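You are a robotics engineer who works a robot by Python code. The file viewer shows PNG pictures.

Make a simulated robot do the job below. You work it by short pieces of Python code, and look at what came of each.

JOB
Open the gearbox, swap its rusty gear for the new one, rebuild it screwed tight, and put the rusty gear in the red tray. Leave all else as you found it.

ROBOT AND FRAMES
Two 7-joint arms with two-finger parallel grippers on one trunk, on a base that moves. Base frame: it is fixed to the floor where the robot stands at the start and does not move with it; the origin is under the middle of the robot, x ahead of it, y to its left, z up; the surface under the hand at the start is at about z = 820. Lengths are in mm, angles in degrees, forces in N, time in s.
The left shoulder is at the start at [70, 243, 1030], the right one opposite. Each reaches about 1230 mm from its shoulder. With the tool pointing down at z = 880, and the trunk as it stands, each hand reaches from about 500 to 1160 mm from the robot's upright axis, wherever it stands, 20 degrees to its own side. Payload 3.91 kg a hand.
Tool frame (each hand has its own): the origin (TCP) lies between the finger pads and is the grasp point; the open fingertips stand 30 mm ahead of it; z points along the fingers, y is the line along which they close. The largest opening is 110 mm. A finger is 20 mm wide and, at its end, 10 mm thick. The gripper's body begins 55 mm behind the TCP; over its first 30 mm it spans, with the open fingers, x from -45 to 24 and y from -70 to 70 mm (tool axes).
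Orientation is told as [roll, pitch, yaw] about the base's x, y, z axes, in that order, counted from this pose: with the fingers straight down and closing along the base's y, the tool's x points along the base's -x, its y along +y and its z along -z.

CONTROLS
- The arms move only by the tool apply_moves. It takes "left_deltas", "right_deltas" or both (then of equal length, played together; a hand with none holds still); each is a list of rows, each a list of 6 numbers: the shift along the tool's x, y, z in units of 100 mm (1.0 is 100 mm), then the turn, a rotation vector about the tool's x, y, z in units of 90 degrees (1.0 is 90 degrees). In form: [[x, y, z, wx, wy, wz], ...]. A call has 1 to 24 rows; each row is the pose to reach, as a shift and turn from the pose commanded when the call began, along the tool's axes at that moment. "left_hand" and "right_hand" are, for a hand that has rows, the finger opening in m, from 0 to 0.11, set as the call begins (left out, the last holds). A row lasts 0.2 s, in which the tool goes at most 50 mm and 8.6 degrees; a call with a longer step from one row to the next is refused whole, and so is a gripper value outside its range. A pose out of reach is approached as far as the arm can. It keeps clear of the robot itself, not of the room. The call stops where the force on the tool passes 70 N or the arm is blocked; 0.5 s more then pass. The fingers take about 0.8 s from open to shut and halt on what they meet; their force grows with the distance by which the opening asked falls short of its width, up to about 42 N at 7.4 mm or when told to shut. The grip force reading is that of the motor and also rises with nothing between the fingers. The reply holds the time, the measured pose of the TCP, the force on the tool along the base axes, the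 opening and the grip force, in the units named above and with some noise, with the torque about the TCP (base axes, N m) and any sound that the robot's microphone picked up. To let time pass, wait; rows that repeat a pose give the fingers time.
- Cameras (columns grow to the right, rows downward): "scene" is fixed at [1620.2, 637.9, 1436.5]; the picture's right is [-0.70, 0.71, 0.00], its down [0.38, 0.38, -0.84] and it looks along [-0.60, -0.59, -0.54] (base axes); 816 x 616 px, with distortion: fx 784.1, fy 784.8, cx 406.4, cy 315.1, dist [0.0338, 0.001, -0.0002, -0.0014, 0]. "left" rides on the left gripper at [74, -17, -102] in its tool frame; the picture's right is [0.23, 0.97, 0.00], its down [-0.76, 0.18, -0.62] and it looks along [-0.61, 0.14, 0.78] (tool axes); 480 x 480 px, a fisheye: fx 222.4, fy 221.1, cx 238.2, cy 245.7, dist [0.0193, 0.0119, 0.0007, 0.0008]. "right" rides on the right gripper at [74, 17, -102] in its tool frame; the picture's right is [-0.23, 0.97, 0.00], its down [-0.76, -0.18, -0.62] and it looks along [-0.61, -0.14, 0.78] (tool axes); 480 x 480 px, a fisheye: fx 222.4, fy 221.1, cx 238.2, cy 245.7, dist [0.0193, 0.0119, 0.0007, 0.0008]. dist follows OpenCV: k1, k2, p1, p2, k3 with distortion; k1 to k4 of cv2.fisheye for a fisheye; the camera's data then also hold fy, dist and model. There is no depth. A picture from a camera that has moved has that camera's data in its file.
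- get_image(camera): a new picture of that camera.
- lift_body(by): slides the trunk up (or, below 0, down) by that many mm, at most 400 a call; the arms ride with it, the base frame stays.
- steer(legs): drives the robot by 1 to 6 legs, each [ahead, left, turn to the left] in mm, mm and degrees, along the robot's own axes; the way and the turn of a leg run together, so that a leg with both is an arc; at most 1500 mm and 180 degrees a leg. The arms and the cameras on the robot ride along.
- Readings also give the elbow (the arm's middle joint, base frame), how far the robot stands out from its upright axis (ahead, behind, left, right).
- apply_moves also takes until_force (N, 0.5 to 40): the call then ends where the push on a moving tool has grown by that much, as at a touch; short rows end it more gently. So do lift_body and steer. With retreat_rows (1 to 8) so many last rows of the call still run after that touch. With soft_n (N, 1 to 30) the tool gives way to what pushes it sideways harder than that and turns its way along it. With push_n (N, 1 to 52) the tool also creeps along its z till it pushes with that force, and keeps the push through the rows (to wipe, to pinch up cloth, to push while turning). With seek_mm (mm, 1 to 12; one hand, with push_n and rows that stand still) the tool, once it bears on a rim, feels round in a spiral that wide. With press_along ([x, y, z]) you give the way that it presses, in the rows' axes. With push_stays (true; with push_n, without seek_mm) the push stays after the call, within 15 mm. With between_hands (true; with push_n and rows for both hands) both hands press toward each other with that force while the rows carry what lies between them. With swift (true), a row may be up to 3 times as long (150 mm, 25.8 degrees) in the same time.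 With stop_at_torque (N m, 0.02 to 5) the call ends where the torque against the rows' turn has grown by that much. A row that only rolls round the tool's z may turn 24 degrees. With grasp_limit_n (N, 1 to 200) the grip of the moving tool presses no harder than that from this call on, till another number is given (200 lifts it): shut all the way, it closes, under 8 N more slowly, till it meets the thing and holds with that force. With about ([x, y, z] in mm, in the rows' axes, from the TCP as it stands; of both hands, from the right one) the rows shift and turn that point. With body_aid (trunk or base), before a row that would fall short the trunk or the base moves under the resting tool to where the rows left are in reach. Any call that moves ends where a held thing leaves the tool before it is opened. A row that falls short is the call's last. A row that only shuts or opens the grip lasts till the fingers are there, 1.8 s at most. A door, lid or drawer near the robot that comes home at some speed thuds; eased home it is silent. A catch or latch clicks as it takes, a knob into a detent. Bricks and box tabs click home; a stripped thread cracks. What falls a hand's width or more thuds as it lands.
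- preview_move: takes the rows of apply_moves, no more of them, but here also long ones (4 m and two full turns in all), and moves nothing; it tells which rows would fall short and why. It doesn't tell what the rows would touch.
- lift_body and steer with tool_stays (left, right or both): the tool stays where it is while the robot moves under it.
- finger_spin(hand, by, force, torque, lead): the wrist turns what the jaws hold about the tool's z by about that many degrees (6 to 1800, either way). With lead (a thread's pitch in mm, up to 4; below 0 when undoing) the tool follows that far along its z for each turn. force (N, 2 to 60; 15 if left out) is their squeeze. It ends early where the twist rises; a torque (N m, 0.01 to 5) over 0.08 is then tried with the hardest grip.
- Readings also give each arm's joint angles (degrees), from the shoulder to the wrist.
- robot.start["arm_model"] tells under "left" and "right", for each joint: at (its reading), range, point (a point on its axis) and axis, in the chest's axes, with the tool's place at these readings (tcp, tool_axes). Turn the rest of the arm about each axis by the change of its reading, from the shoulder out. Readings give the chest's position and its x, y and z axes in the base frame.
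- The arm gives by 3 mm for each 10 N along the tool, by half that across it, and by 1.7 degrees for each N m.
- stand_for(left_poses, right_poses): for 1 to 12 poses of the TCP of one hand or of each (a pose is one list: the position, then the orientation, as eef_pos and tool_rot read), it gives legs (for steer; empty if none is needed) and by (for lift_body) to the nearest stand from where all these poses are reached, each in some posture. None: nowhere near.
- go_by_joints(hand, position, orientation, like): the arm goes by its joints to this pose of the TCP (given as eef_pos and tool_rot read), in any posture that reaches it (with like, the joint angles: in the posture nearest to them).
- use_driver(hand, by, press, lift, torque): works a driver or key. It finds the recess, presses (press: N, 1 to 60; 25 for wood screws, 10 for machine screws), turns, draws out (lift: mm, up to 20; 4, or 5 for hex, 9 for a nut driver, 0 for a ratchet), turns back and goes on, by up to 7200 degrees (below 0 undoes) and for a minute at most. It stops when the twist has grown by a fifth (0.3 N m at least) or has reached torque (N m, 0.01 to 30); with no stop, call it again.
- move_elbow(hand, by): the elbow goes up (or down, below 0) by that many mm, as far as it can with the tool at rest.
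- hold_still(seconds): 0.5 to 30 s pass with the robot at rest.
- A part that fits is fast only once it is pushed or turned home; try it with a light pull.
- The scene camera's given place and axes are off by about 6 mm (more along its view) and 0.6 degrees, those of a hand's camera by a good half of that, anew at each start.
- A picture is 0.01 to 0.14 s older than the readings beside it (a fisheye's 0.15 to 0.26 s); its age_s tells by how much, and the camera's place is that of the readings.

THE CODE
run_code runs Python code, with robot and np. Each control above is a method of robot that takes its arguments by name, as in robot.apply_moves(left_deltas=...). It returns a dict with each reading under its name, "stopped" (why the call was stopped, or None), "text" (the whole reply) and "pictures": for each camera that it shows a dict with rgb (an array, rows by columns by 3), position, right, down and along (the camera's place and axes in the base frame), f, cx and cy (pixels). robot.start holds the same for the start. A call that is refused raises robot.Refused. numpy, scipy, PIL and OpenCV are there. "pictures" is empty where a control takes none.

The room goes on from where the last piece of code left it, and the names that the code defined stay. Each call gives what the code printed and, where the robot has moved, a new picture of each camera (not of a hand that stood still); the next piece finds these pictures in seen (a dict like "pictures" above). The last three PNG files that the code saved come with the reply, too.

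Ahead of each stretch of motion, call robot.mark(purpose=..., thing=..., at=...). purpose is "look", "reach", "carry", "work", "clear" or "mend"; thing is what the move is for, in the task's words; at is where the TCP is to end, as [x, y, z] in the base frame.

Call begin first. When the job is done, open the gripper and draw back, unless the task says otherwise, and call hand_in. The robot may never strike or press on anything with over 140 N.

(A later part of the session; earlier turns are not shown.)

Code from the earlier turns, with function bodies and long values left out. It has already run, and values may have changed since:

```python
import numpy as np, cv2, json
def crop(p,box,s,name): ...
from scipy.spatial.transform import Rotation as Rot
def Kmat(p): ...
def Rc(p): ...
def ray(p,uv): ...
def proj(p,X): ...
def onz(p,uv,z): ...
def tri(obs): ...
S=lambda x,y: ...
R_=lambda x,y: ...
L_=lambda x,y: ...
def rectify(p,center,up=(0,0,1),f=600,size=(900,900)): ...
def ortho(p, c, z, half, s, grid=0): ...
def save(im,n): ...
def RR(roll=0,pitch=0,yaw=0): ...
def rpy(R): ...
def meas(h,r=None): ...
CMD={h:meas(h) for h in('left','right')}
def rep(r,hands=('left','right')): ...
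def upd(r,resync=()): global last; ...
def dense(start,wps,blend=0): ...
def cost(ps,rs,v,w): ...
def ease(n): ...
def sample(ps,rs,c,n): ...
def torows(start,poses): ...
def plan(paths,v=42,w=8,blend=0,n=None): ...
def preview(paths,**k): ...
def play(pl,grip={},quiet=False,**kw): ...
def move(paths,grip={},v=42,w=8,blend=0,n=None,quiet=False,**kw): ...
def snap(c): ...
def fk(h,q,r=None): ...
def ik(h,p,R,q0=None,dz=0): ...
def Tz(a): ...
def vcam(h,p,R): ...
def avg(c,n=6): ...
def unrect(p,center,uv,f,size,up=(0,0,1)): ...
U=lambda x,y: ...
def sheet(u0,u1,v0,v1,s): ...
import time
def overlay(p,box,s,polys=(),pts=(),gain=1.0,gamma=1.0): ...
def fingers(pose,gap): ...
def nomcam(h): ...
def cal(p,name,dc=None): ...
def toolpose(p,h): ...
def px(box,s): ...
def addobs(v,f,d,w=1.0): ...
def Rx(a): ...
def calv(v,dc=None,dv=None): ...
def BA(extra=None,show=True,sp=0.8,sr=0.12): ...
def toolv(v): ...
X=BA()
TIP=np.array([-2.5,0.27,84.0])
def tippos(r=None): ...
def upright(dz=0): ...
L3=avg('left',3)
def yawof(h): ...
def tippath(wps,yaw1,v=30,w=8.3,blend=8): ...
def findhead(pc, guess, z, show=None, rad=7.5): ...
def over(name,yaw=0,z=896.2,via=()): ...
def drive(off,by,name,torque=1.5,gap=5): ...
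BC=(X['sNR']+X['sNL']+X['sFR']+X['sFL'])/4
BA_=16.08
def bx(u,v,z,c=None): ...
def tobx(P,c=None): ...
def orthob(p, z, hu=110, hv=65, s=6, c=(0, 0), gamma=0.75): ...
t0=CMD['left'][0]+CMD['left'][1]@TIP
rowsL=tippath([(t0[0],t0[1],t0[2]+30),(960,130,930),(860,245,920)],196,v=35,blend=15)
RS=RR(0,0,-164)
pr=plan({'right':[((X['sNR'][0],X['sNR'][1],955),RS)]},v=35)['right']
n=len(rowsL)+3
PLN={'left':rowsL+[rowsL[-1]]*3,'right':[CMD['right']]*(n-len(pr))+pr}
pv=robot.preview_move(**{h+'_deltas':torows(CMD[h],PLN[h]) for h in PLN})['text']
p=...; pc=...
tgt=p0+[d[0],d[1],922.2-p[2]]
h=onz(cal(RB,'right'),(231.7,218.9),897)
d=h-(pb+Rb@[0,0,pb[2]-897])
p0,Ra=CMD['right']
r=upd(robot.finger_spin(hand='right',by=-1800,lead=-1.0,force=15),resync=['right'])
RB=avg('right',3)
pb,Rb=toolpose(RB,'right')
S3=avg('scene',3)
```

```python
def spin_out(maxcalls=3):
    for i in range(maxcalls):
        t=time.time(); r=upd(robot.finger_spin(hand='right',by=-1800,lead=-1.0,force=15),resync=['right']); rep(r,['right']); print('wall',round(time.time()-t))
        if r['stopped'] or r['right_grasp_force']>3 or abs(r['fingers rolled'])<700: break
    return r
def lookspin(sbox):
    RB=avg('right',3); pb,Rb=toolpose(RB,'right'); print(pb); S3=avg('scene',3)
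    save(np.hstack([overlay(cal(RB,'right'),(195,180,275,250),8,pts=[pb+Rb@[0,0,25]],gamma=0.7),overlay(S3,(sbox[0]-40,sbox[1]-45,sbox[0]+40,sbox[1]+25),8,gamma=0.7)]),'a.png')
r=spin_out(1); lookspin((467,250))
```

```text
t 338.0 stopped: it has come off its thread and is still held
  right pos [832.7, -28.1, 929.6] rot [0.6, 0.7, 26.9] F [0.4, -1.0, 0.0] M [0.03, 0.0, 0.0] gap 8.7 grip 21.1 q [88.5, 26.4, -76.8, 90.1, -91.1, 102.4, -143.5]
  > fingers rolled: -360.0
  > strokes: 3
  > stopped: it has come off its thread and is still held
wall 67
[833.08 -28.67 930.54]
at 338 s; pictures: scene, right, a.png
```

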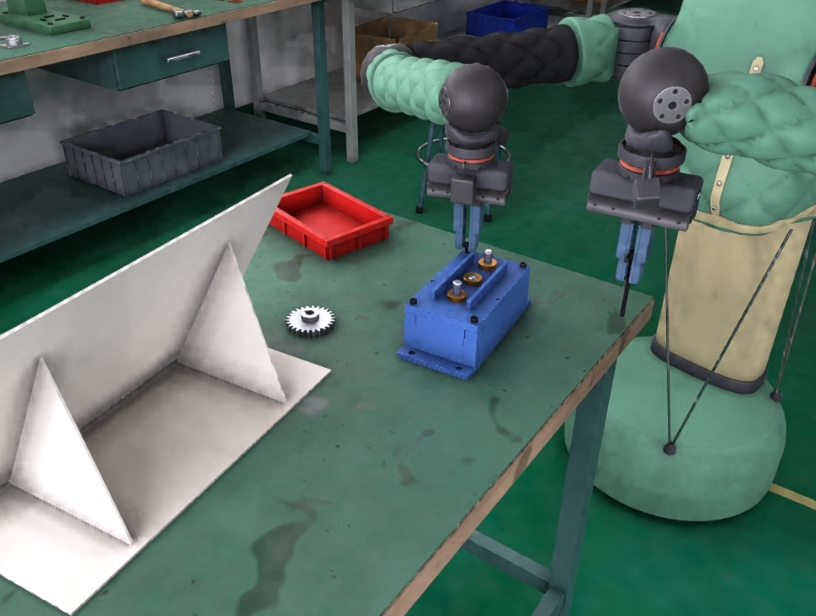

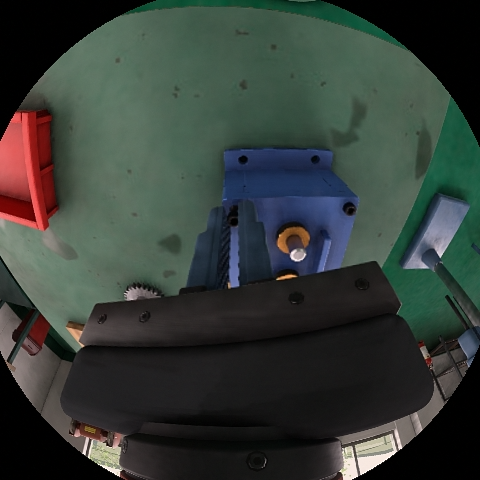

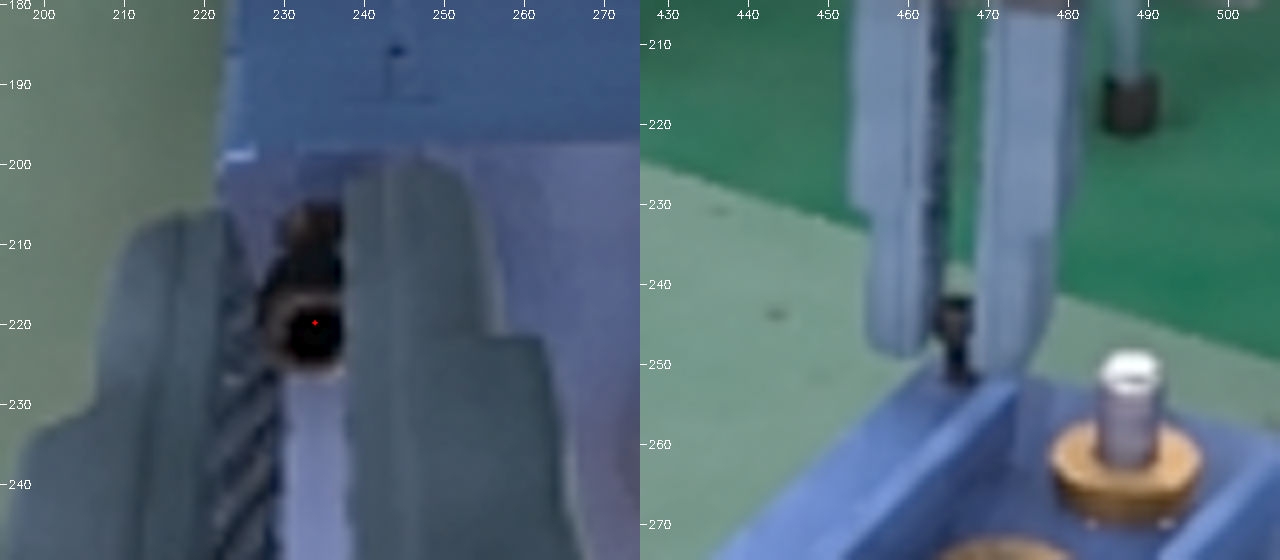

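```python
def yawpath(h,wps,yaw1,v=30,w=8.3,blend=8,t0=0.0,t1=1.0):
    p,R=CMD[h]; y0=yawof(h); tilt=Rot.from_matrix(R@RR(0,0,y0).T).as_rotvec()
    ps,_=dense((p,R),[(np.array(q,float),R) for q in wps],blend); c=np.r_[0,np.cumsum(np.linalg.norm(np.diff(ps,axis=0),axis=1)+1e-9)]
    T=max(c[-1]/v,abs(yaw1-y0)/w/(t1-t0)); n=1
    while ease(n)[1]<T:n+=1
    out=[]
    for s in ease(n)[0]:
        t=np.array([np.interp(s*c[-1],c,ps[:,k]) for k in range(3)]); a=np.clip((s-t0)/(t1-t0),0,1)
        out.append((t,Rot.from_rotvec(tilt*(1-a)).as_matrix()@RR(0,0,y0+(yaw1-y0)*a)))
    return out
def release_screw(name):
    p0,Ra=CMD['right']
    robot.mark(purpose='clear',thing=name,at=list(map(float,p0-[0,0,3.5])))
    r=play({'right':[(p0-[0,0,1.1*(i+1)],Ra) for i in range(4)]},until_force=2.5)
    r=play({'right':[CMD['right']]},grip={'right':18},quiet=True)
def goto_screw(key,name,z=896.7,yaw=-164,ztr=954,zend=936):
    p0,Ra=CMD['right']; S_=X[key]
    robot.mark(purpose='reach',thing=name,at=[float(S_[0]),float(S_[1]),922.])
    r=play({'right':yawpath('right',[(p0[0],p0[1],ztr),(S_[0],S_[1],ztr),(S_[0],S_[1],zend)],yaw,t0=0.04,t1=0.96)})
    return sight(z)
def sight(z,guess=None):
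    global RB,pb,Rb,pcb
    RB=avg('right',3); pb,Rb=toolpose(RB,'right'); pcb=cal(RB,'right'); h=findhead(pcb,pb if guess is None else guess,z,rad=6.5); print('tool',pb,'head',h,'uv',proj(pcb,h),'off',h-pb)
    save(overlay(pcb,(200,175,270,240),12,pts=[h],gamma=0.7),'a.png'); return h-pb
release_screw('near right cover screw')
off=goto_screw('sNL','near left cover screw')
S3=avg('scene',3); save(overlay(S3,(400,220,545,335),7,gamma=0.7),'b.png')
```

```text
t 339.5 stopped: stopped in row 4 (right hand): the force on the tool changed by as much as was asked; the commanded pose now lies on the row's line, as far along as the tool got
  right pos [832.2, -30.0, 926.1] rot [0.6, 0.6, 26.9] F [0.3, 0.3, -0.4] M [-0.01, 0.01, 0.0] gap 8.7 grip 21.3 q [88.3, 26.5, -76.9, 90.2, -91.3, 102.2, -143.5]
  > right joints allow a turn about the tool's z of: [310.0, -20.0]
  > stopped in row 4 (right hand): the force on the tool changed by as much as was asked; the commanded pose now lies on the row's line, as far along as the tool got
t 346.2 stopped: None
  right pos [805.9, 55.9, 936.7] rot [0.0, 0.1, -163.7] F [0.3, 0.4, -0.2] M [0.0, -0.01, -0.01] gap 17.7 grip 0.0 q [93.6, 20.5, -83.0, 90.1, -87.2, 97.9, 53.6]
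  > right joints allow a turn about the tool's z of: [120.0, -220.0]
tool [804.79  55.64 936.82] head [806.27  54.65 896.7 ] uv [235.64 207.38] off [  1.49  -0.98 -40.12]
at 346 s; pictures: scene, right, a.png, b.png
```

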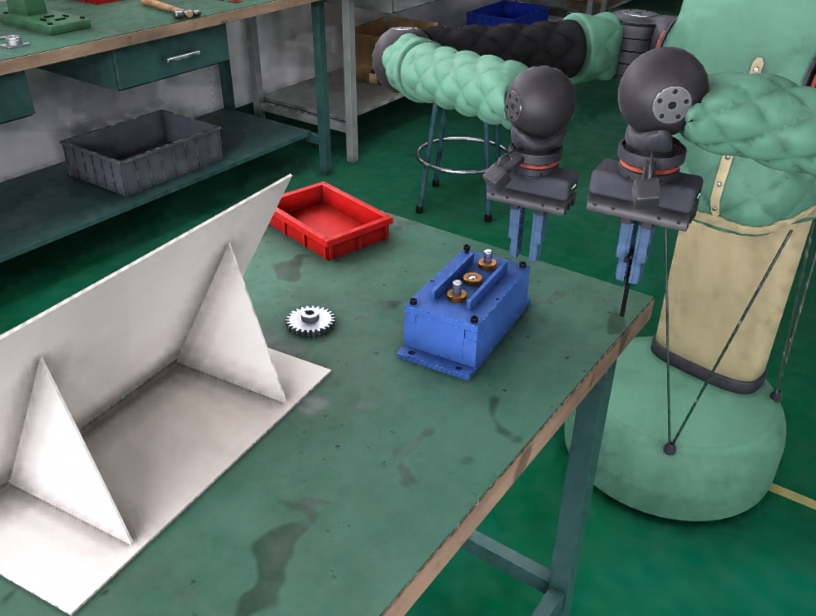

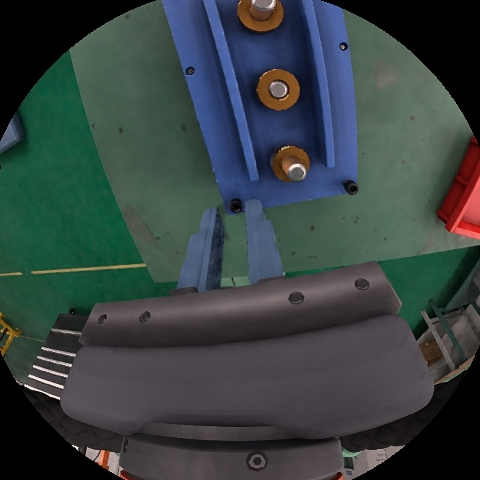

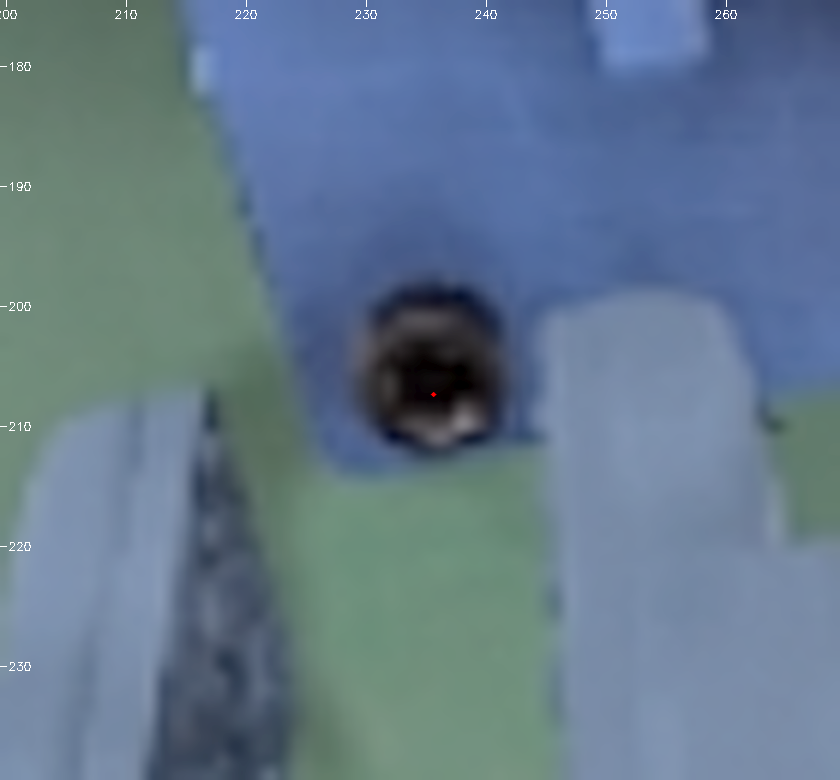

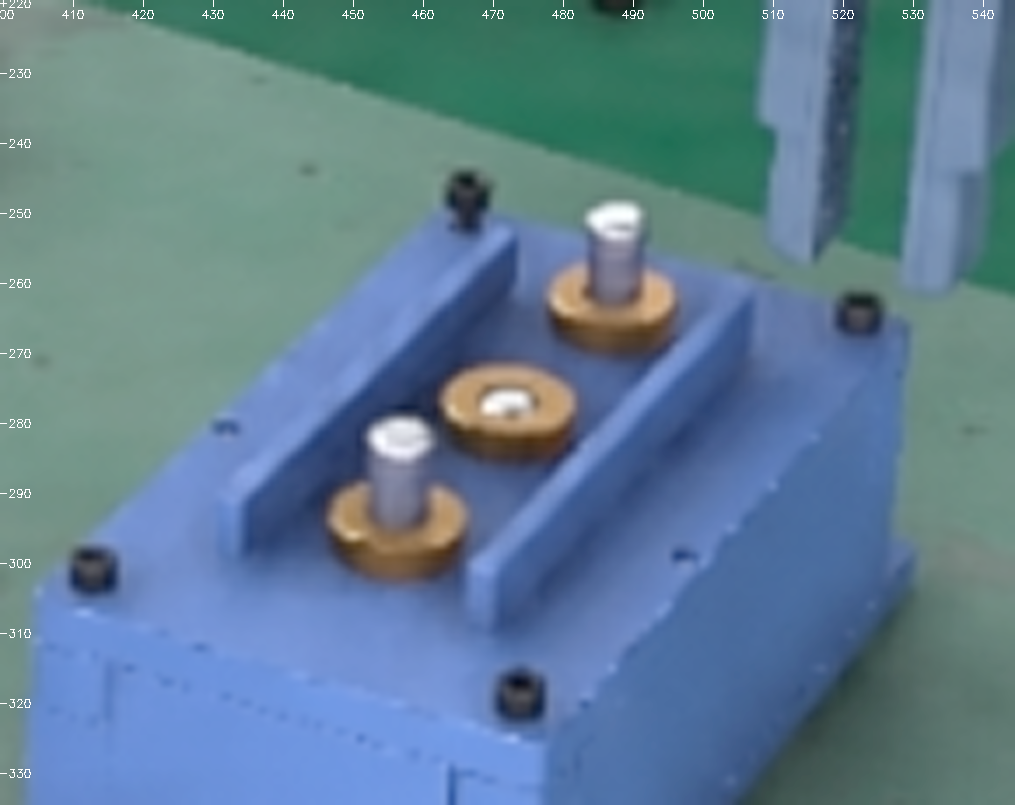

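```python
def take_screw(uv,name,z=896.7,zt=922.2):
    h=onz(pcb,uv,z); d=h-pb; p0,Ra=CMD['right']; tgt=p0+[d[0],d[1],zt-pb[2]]; print('shift',tgt-p0)
    r=move({'right':[(tgt+[0,0,7],Ra),(tgt,Ra)]},v=8,blend=2)
    robot.mark(purpose='work',thing=name,at=list(map(float,tgt+[0,0,8])))
take_screw((235.6,206.4),'near left cover screw')
r=spin_out(3); lookspin((522,264))
```

```text
shift [  2.3   -0.92 -14.62]
t 347.0 stopped: None
  right pos [806.7, 55.2, 923.3] rot [0.0, 0.1, -163.7] F [-0.2, 0.3, -0.1] M [-0.02, 0.01, 0.0] gap 17.7 grip 0.1 q [92.8, 20.6, -83.5, 90.1, -87.9, 97.2, 53.4]
  > right joints allow a turn about the tool's z of: [120.0, -220.0]
t 416.9 stopped: None
  right pos [807.1, 55.7, 924.8] rot [-0.3, 0.7, 36.9] F [0.6, 0.1, 0.7] M [-0.03, 0.0, -0.01] gap 15.9 grip 0.0 q [90.2, 19.9, -79.8, 89.6, -90.3, 100.8, -147.2]
  > fingers rolled: -1100.0
  > strokes: 7
wall 185
t 467.4 stopped: it has come off its thread and is still held
  right pos [805.4, 55.3, 933.4] rot [-0.7, 0.1, 37.3] F [0.2, -0.4, -0.5] M [-0.01, -0.01, 0.04] gap 8.7 grip 17.3 q [90.6, 20.0, -79.5, 90.0, -90.4, 100.8, -147.3]
  > fingers rolled: -720.0
  > strokes: 5
  > stopped: it has come off its thread and is still held
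wall 130
[805.69  55.39 931.57]
at 467 s; pictures: scene, right, a.png
```

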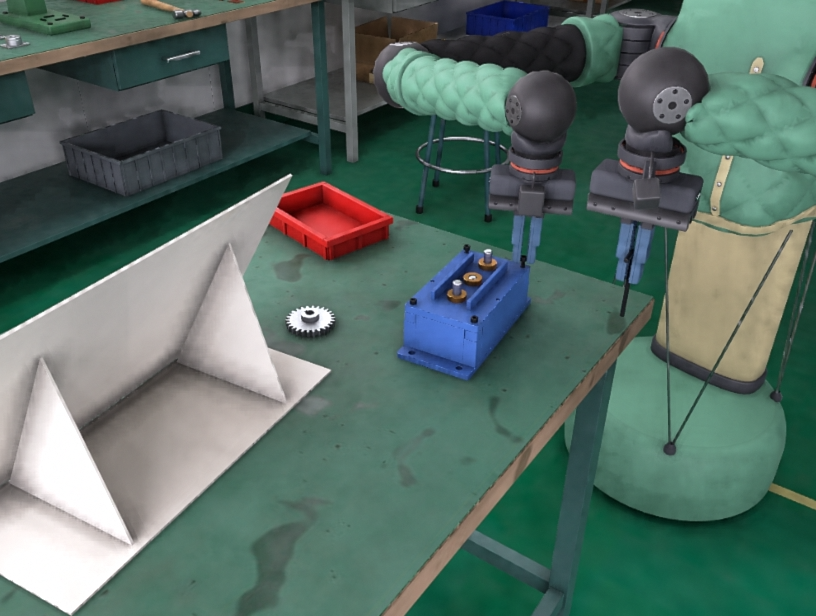

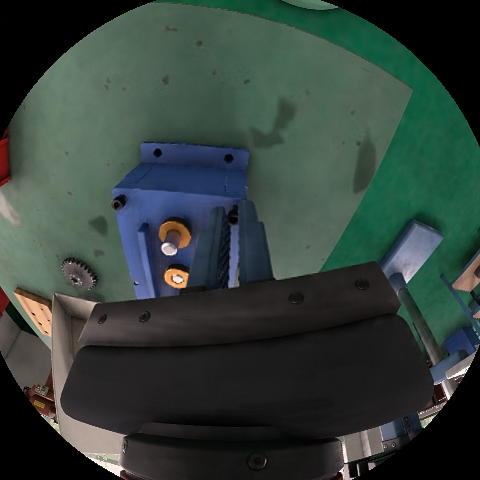

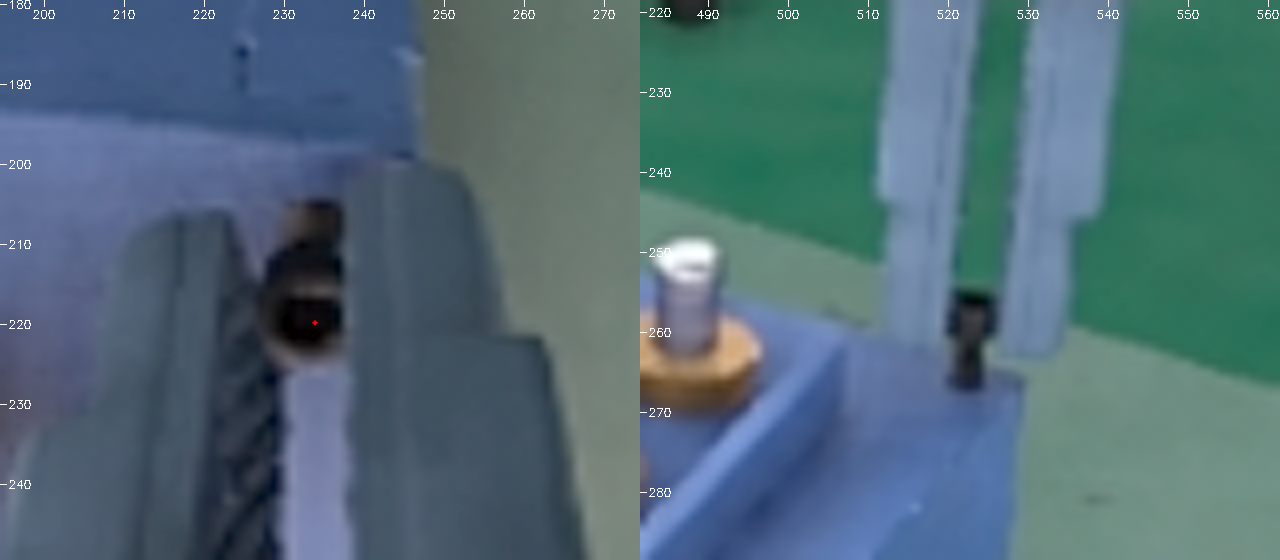

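```python
release_screw('near left cover screw')
off=goto_screw('sFL','far left cover screw',yaw=-164,ztr=948)
```

```text
t 469.1 stopped: stopped in row 4 (right hand): the force on the tool changed by as much as was asked; the commanded pose now lies on the row's line, as far along as the tool got
  right pos [806.0, 55.0, 928.6] rot [-0.6, 0.0, 37.3] F [0.1, 1.9, 0.0] M [0.07, 0.01, 0.03] gap 8.7 grip 17.1 q [90.4, 20.2, -79.6, 90.2, -90.6, 100.5, -147.4]
  > right joints allow a turn about the tool's z of: [320.0, -20.0]
  > stopped in row 4 (right hand): the force on the tool changed by as much as was asked; the commanded pose now lies on the row's line, as far along as the tool got
t 476.5 stopped: None
  right pos [963.6, 99.6, 935.8] rot [-0.1, 0.0, -164.0] F [0.8, 0.0, -0.4] M [0.02, 0.04, -0.04] gap 17.7 grip 0.1 q [92.4, 6.0, -80.0, 57.0, -93.8, 99.2, 34.9]
  > right joints allow a turn about the tool's z of: [140.0, -200.0]
tool [963.48  97.93 935.03] head [964.87 100.78 896.7 ] uv [230.43 208.39] off [  1.38   2.85 -38.33]
at 476 s; pictures: scene, right, a.png
```

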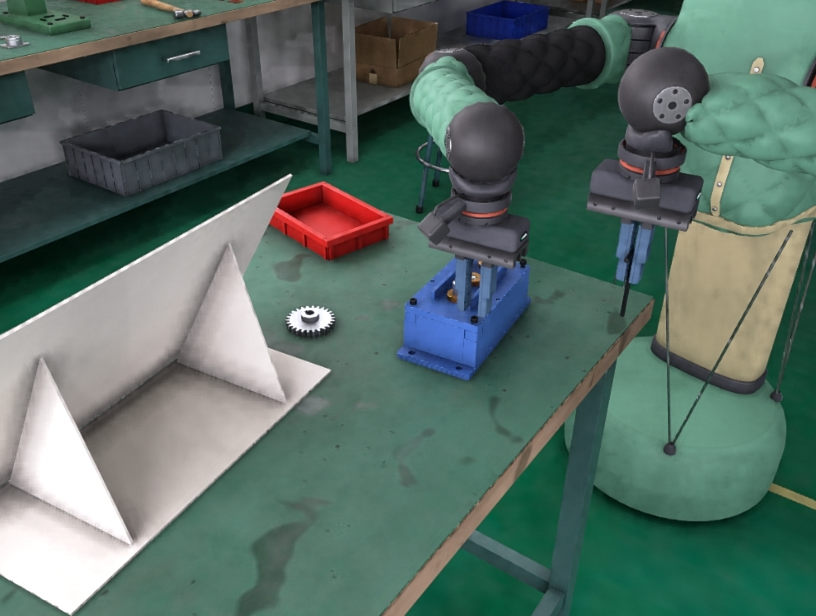

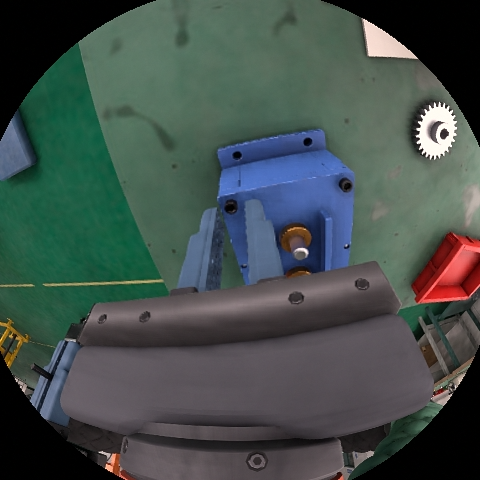

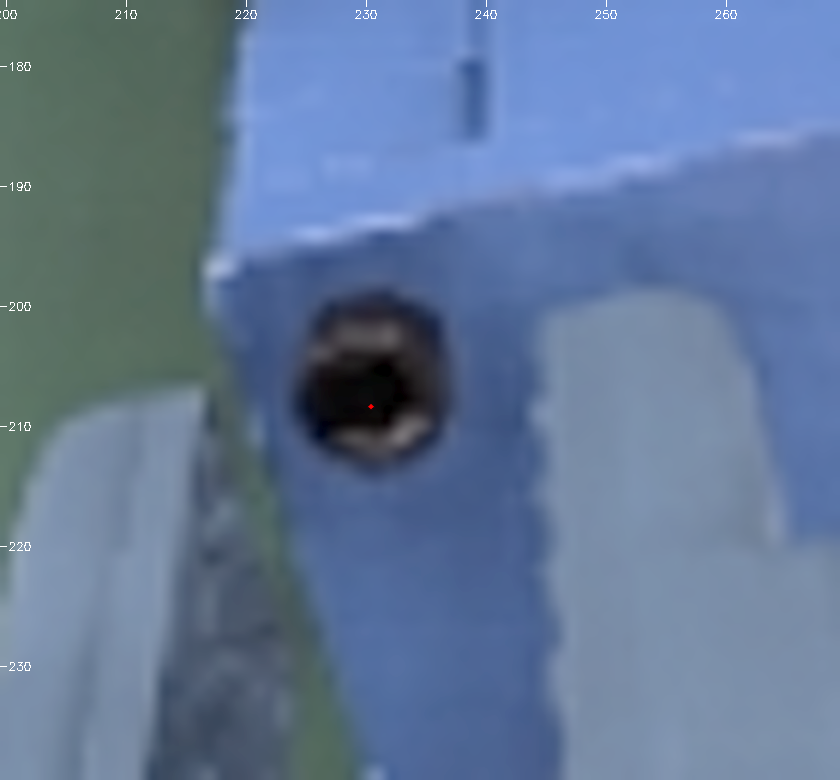

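```python
RFL=RB
take_screw((230.4,207.3),'far left cover screw')
r=spin_out(3); lookspin((474,320))
```

```text
shift [  2.28   2.9  -12.83]
t 477.2 stopped: None
  right pos [966.8, 103.0, 923.6] rot [-0.1, -0.1, -164.0] F [0.1, -0.5, -0.4] M [-0.01, 0.04, -0.02] gap 17.7 grip 0.1 q [91.8, 5.6, -80.4, 56.4, -94.2, 98.5, 34.7]
  > right joints allow a turn about the tool's z of: [140.0, -200.0]
t 546.3 stopped: None
  right pos [964.5, 101.0, 926.5] rot [0.5, -0.2, 16.8] F [-0.9, -0.4, -0.1] M [-0.02, -0.01, 0.0] gap 15.3 grip 0.0 q [94.6, 6.3, -85.7, 57.0, -88.9, 95.5, -145.9]
  > fingers rolled: -1080.0
  > strokes: 7
wall 174
t 609.8 stopped: it has come off its thread and is still held
  right pos [962.8, 103.2, 934.9] rot [0.5, -0.5, 17.7] F [0.2, 1.0, -0.4] M [-0.02, -0.02, -0.02] gap 7.6 grip 19.9 q [95.2, 6.4, -85.8, 57.3, -88.5, 95.5, -146.7]
  > fingers rolled: -900.0
  > strokes: 6
  > stopped: it has come off its thread and is still held
wall 145
[963.14 102.9  935.12]
at 610 s; pictures: scene, right, a.png
```

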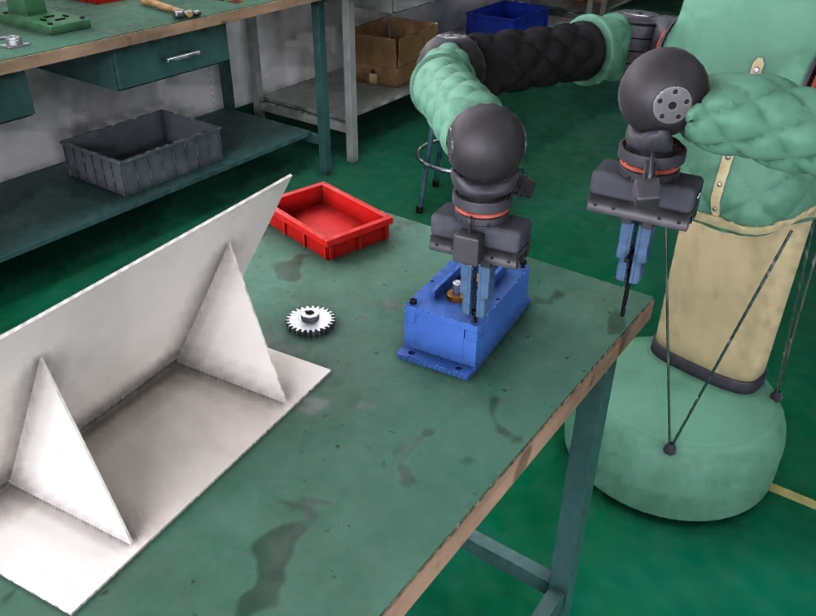

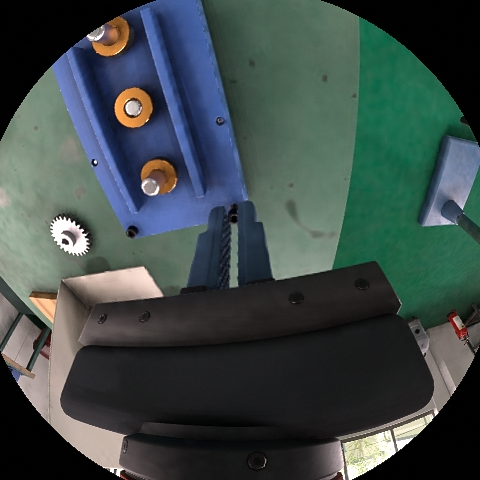

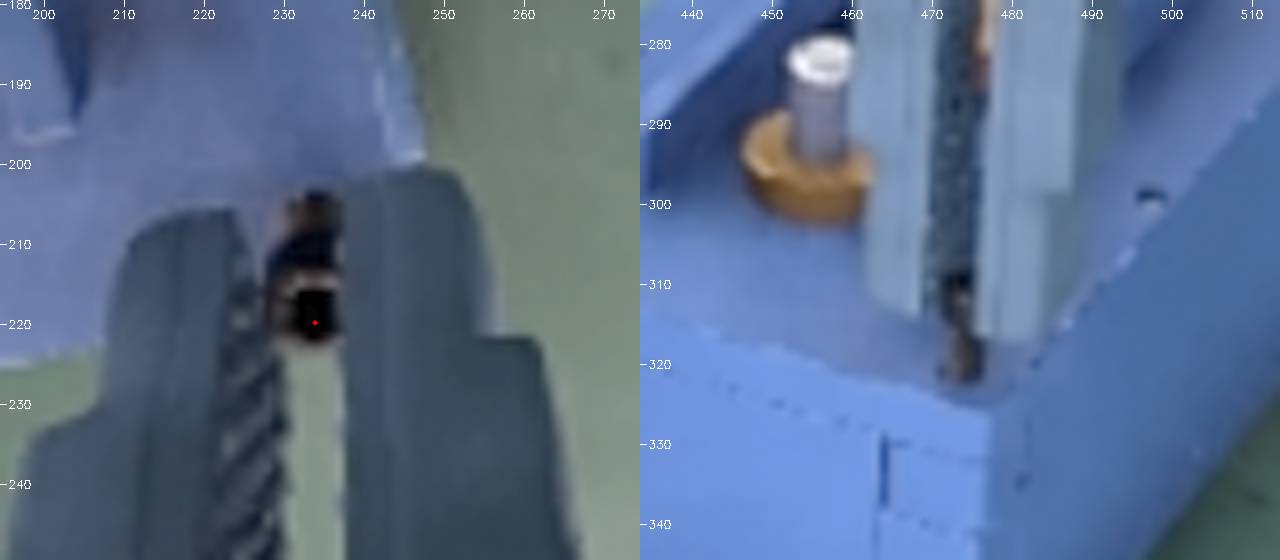

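```python
def release_screw(name,n=5):
    p0,Ra=CMD['right']
    robot.mark(purpose='clear',thing=name,at=list(map(float,p0-[0,0,4])))
    r=play({'right':[(p0-[0,0,1.1*(i+1)],Ra) for i in range(n)]},until_force=2.5)
    r=play({'right':[CMD['right']]},grip={'right':18},quiet=True)
release_screw('far left cover screw')
off=goto_screw('sFR','far right cover screw',yaw=-164,ztr=948)
```

```text
t 611.1 stopped: None
  right pos [963.9, 101.6, 931.1] rot [0.5, -0.5, 17.7] F [-0.4, 0.0, -1.0] M [0.02, 0.01, -0.03] gap 7.6 grip 19.5 q [94.9, 6.5, -85.9, 57.4, -88.7, 95.3, -146.7]
  > right joints allow a turn about the tool's z of: [320.0, -20.0]
t 617.7 stopped: None
  right pos [988.7, 15.6, 936.4] rot [0.1, -0.1, -163.4] F [0.3, -0.7, -0.1] M [-0.01, -0.01, 0.01] gap 18.1 grip 0.1 q [95.9, 11.9, -87.6, 57.6, -87.5, 95.7, 29.4]
  > right joints allow a turn about the tool's z of: [140.0, -200.0]
tool [987.98  14.8  935.92] head [989.63  18.28 896.7 ] uv [229.41 207.43] off [  1.65   3.48 -39.22]
at 618 s; pictures: scene, right, a.png
```

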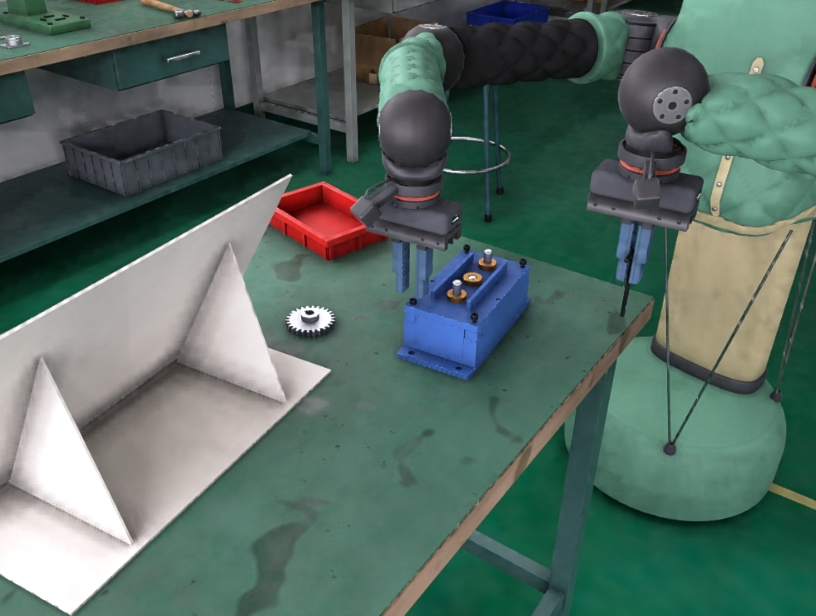

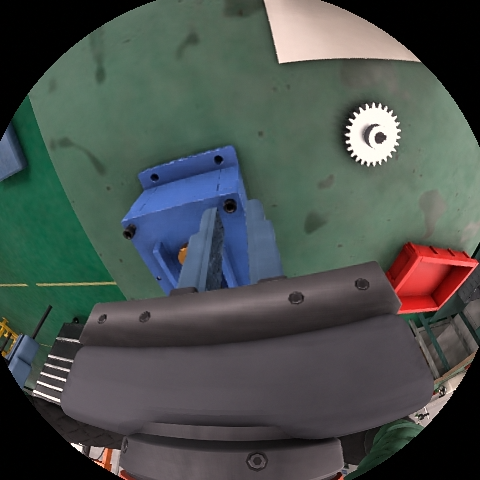

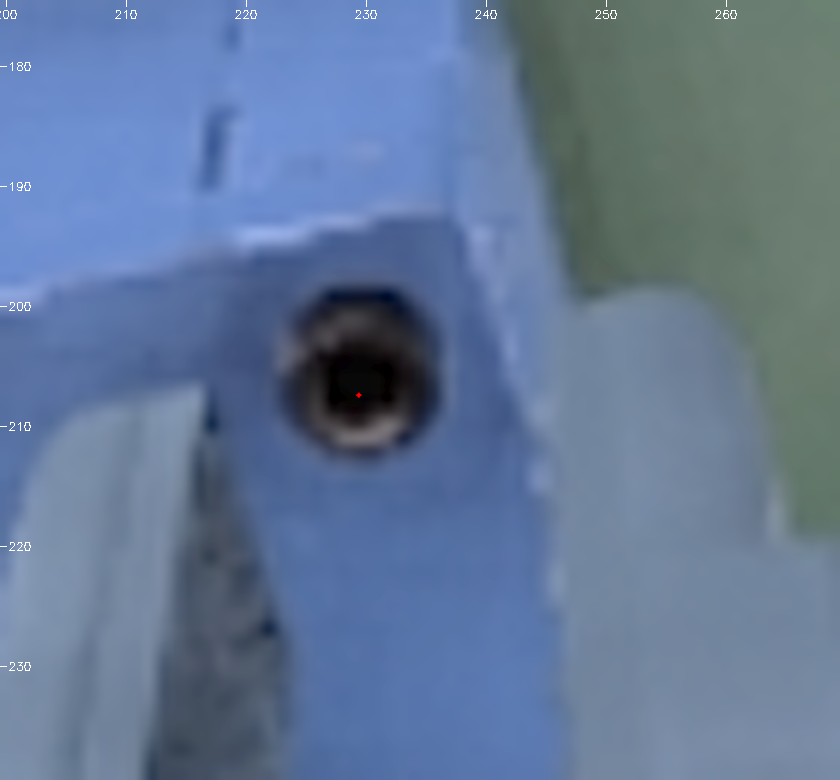

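```python
RFR=avg('right',6)
take_screw((229.4,206.6),'far right cover screw',zt=921.2)
r=spin_out(3); lookspin((413,302))
```

```text
shift [  2.34   3.51 -14.72]
t 618.5 stopped: None
  right pos [991.5, 18.0, 923.2] rot [0.1, -0.1, -163.4] F [-0.5, -0.7, 0.0] M [0.02, 0.0, 0.0] gap 18.1 grip 0.1 q [95.2, 11.7, -87.9, 57.4, -87.9, 95.0, 29.4]
  > right joints allow a turn about the tool's z of: [140.0, -200.0]
t 689.5 stopped: None
  right pos [989.2, 17.0, 925.1] rot [-0.2, -0.6, 17.5] F [-1.3, -0.1, 0.1] M [-0.03, -0.01, -0.01] gap 15.3 grip 0.0 q [94.4, 11.9, -85.9, 58.0, -89.8, 95.6, -151.4]
  > fingers rolled: -1080.0
  > strokes: 7
wall 157
t 753.4 stopped: None
  right pos [990.3, 17.2, 929.9] rot [0.4, -0.4, 8.3] F [0.0, 0.8, 1.6] M [0.04, -0.02, -0.02] gap 15.2 grip 0.1 q [94.4, 12.1, -85.4, 58.0, -89.5, 95.8, -142.2]
  > fingers rolled: -890.0
  > strokes: 6
wall 142
t 781.3 stopped: it has come off its thread and is still held
  right pos [988.5, 16.6, 936.3] rot [0.4, -0.3, 8.5] F [0.2, -0.9, 0.4] M [0.0, 0.01, 0.02] gap 8.0 grip 22.6 q [94.7, 11.9, -85.1, 57.6, -89.4, 96.3, -142.6]
  > fingers rolled: -360.0
  > strokes: 3
  > stopped: it has come off its thread and is still held
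wall 74
[989.71  18.32 934.91]
at 781 s; pictures: scene, right, a.png
```

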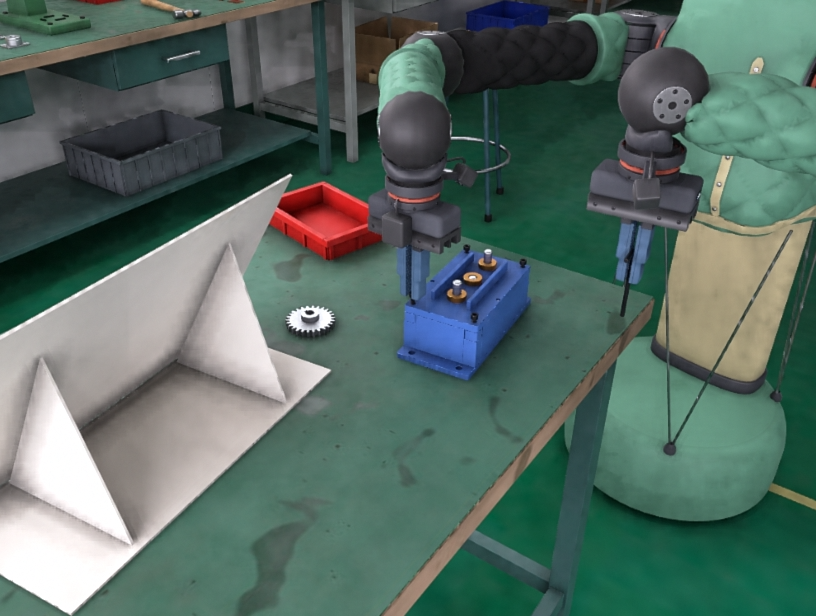

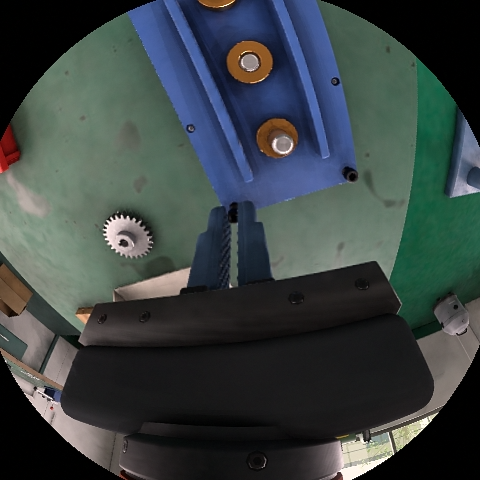

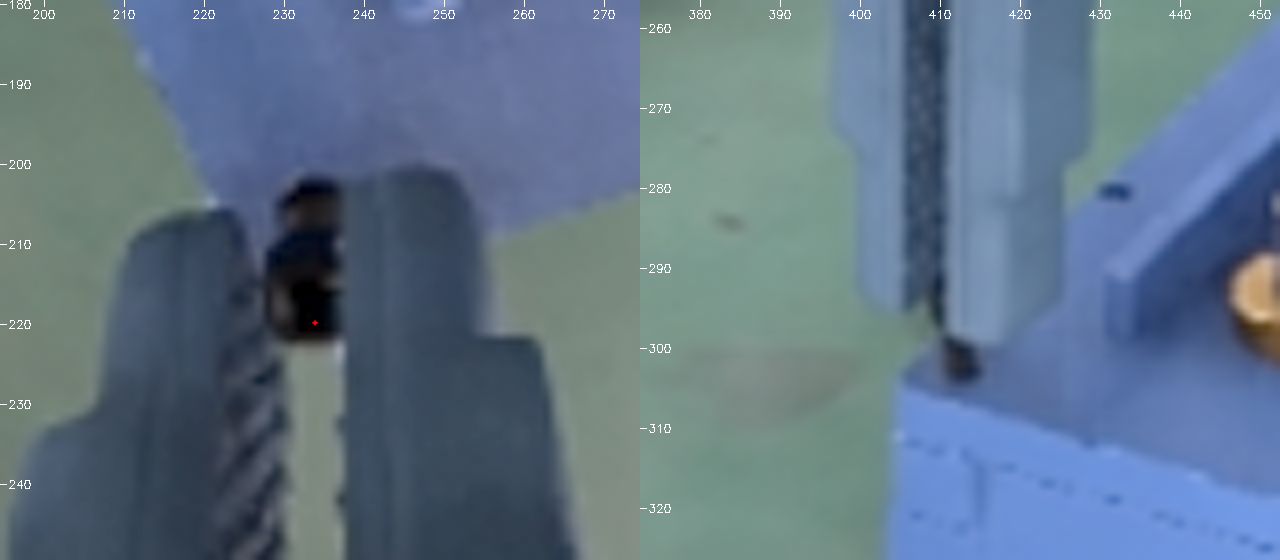

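```python
release_screw('far right cover screw',n=6)
p0,Ra=CMD['right']; G=bx(-1,0,0)
robot.mark(purpose='reach',thing='gearbox cover',at=[float(G[0]),float(G[1]),922.])
r=play({'right':[(p0+[0,0,9],Ra)]},quiet=True)
r=play({'right':yawpath('right',[(p0[0],p0[1],960),(G[0]+1,G[1]+1,960),(G[0]+1,G[1]+1,942)],16.08,v=25,blend=12)},grip={'right':76})
RC0=avg('right',4); pb,Rb=toolpose(RC0,'right'); print(pb,rpy(Rb),tobx(pb))
save(orthob(cal(RC0,'right'),904),'a.png')
S3=avg('scene',3); save(overlay(S3,(400,200,545,335),7,gamma=0.7),'b.png')
```

```text
t 782.9 stopped: stopped in row 5 (right hand): the force on the tool changed by as much as was asked; the commanded pose now lies on the row's line, as far along as the tool got
  right pos [989.6, 17.8, 930.7] rot [0.4, -0.3, 8.5] F [0.8, 0.2, -0.9] M [-0.03, -0.01, 0.02] gap 8.0 grip 22.8 q [94.5, 12.0, -85.3, 57.9, -89.5, 96.0, -142.4]
  > right joints allow a turn about the tool's z of: [310.0, -20.0]
  > stopped in row 5 (right hand): the force on the tool changed by as much as was asked; the commanded pose now lies on the row's line, as far along as the tool got
t 785.8 stopped: None
  right pos [895.2, 33.3, 942.6] rot [0.3, 0.0, 16.2] F [-0.9, 0.3, 0.3] M [0.0, 0.01, 0.0] gap 76.1 grip 0.1 q [94.5, 17.7, -84.1, 76.0, -87.8, 97.4, -137.5]
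  > right joints allow a turn about the tool's z of: [310.0, -30.0]
[896.54  34.41 941.65] [ 0.26 -0.1  16.19] [ -0.6   -1.03 941.65]
at 786 s; pictures: scene, right, a.png, b.png
```

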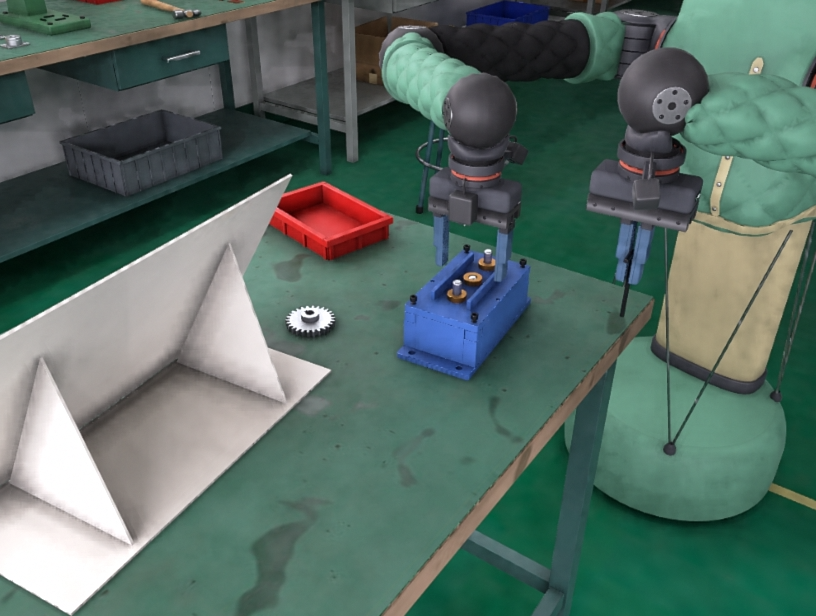

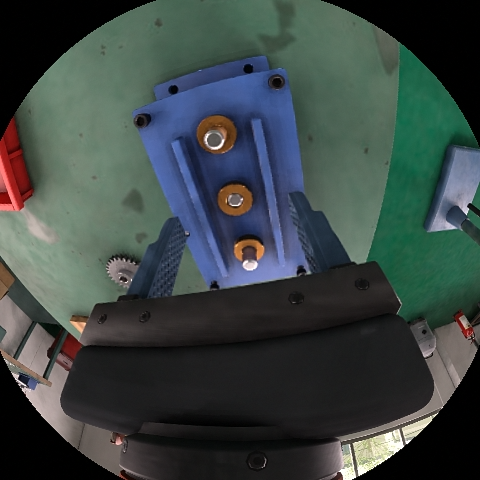

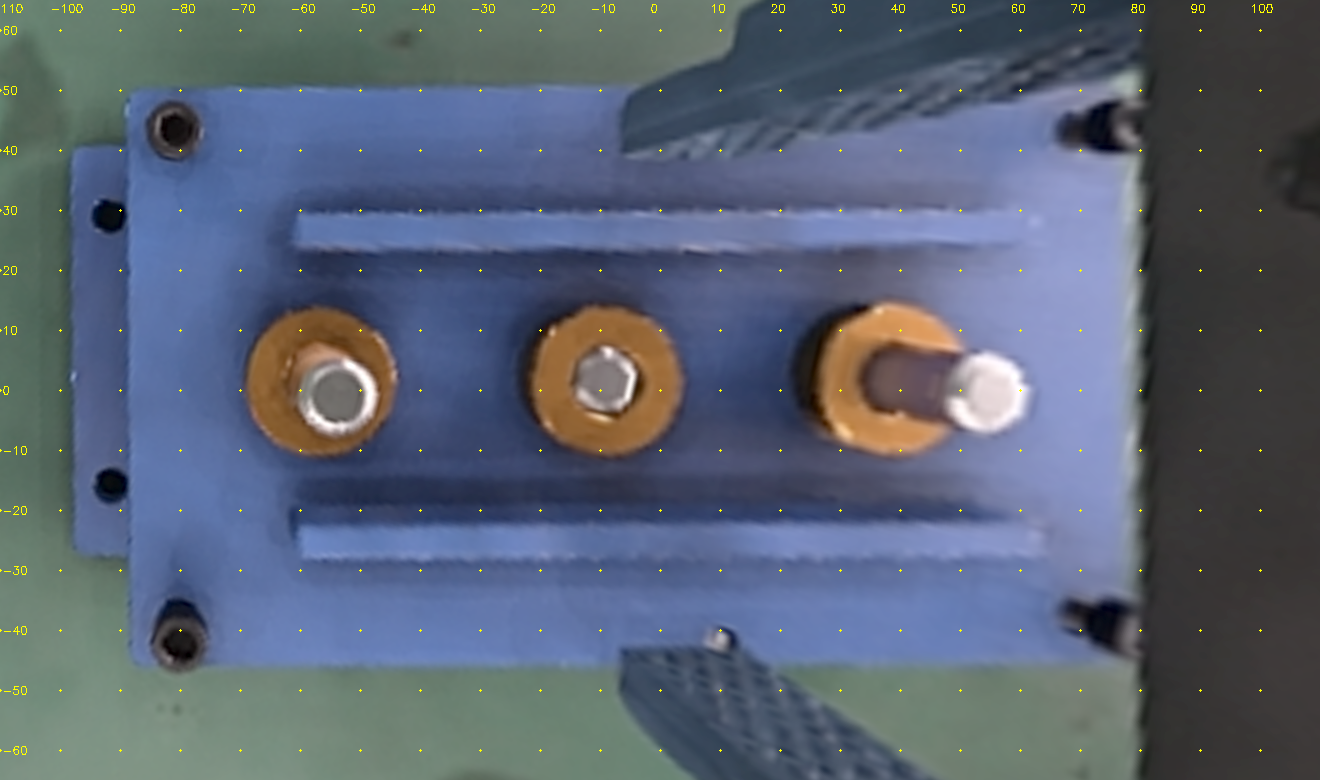

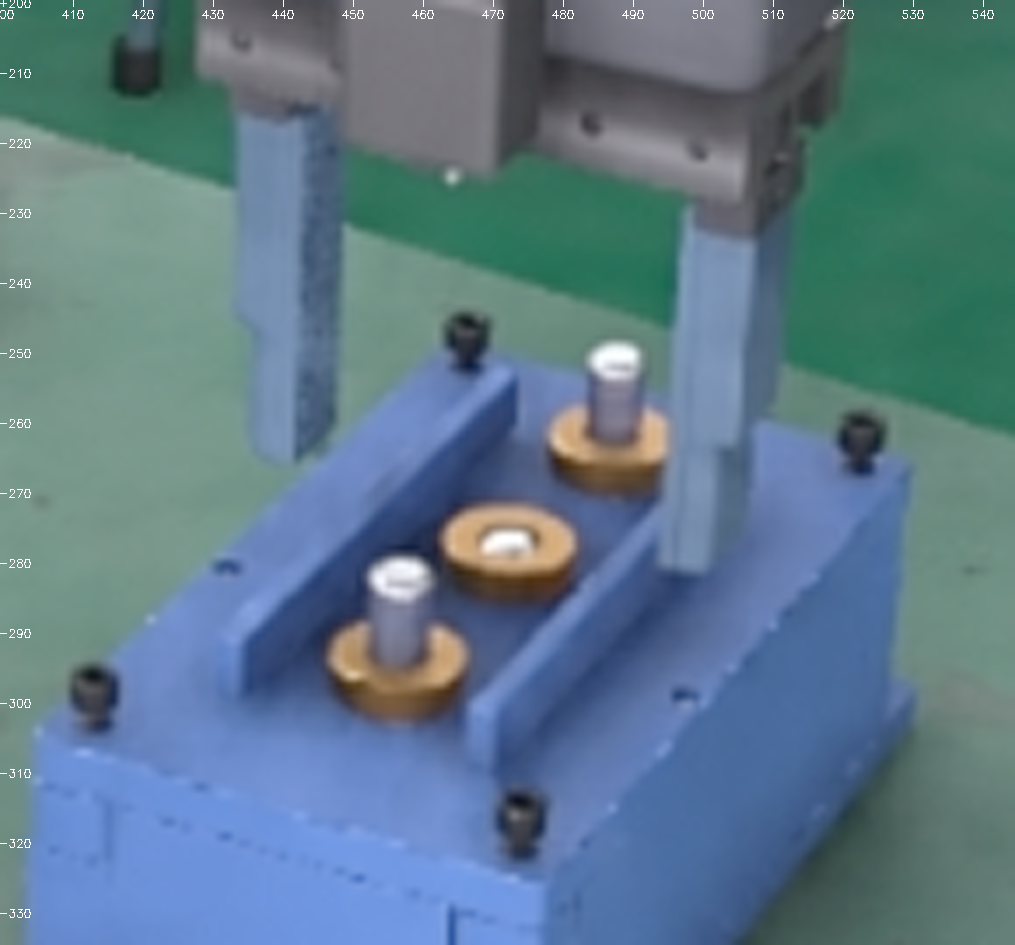

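```python
def bvec(u,v,z=0):
    a=np.radians(BA_); return np.array([u*np.cos(a)-v*np.sin(a),u*np.sin(a)+v*np.cos(a),z])
p0,Ra=CMD['right']; tgt=p0+bvec(-0.3,2.0,922.3-pb[2]); Rg=RR(-0.25,0.1,16.2)
r=move({'right':[(tgt+[0,0,9],Rg),(tgt,Rg)]},v=10,blend=3,grip={'right':66})
r=play({'right':[CMD['right']]*3},grip={'right':0})
print(r.get('right_mean force'))
RC1=avg('right',6); pb,Rb=toolpose(RC1,'right'); print(pb,rpy(Rb),tobx(pb)); SC1=avg('scene',6); LC1=avg('left',6)
COVER_CMD=CMD['right']; COVER_READ=meas('right')
save(overlay(RC1,(100,50,340,300),4,gamma=0.7),'a.png')
```

```text
t 786.7 stopped: None
  right pos [894.5, 37.8, 922.3] rot [-0.1, 0.0, 16.5] F [-0.4, 0.3, 0.3] M [0.03, -0.01, 0.0] gap 66.3 grip 0.0 q [93.6, 17.6, -84.7, 76.4, -88.7, 96.5, -137.5]
  > right joints allow a turn about the tool's z of: [310.0, -30.0]
t 787.7 stopped: None
  right pos [896.2, 36.9, 922.2] rot [-0.2, 0.1, 16.2] F [2.1, -1.4, -0.4] M [-0.06, 0.24, -0.14] gap 57.7 grip 42.3 q [93.6, 17.5, -84.8, 76.2, -88.8, 96.6, -137.4]
  > right joints allow a turn about the tool's z of: [310.0, -30.0]
[0.04, -2.67, 0.49]
[895.66  37.19 922.72] [-0.19 -0.05 16.41] [ -0.68   1.88 922.72]
at 788 s; pictures: scene, right, a.png
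```

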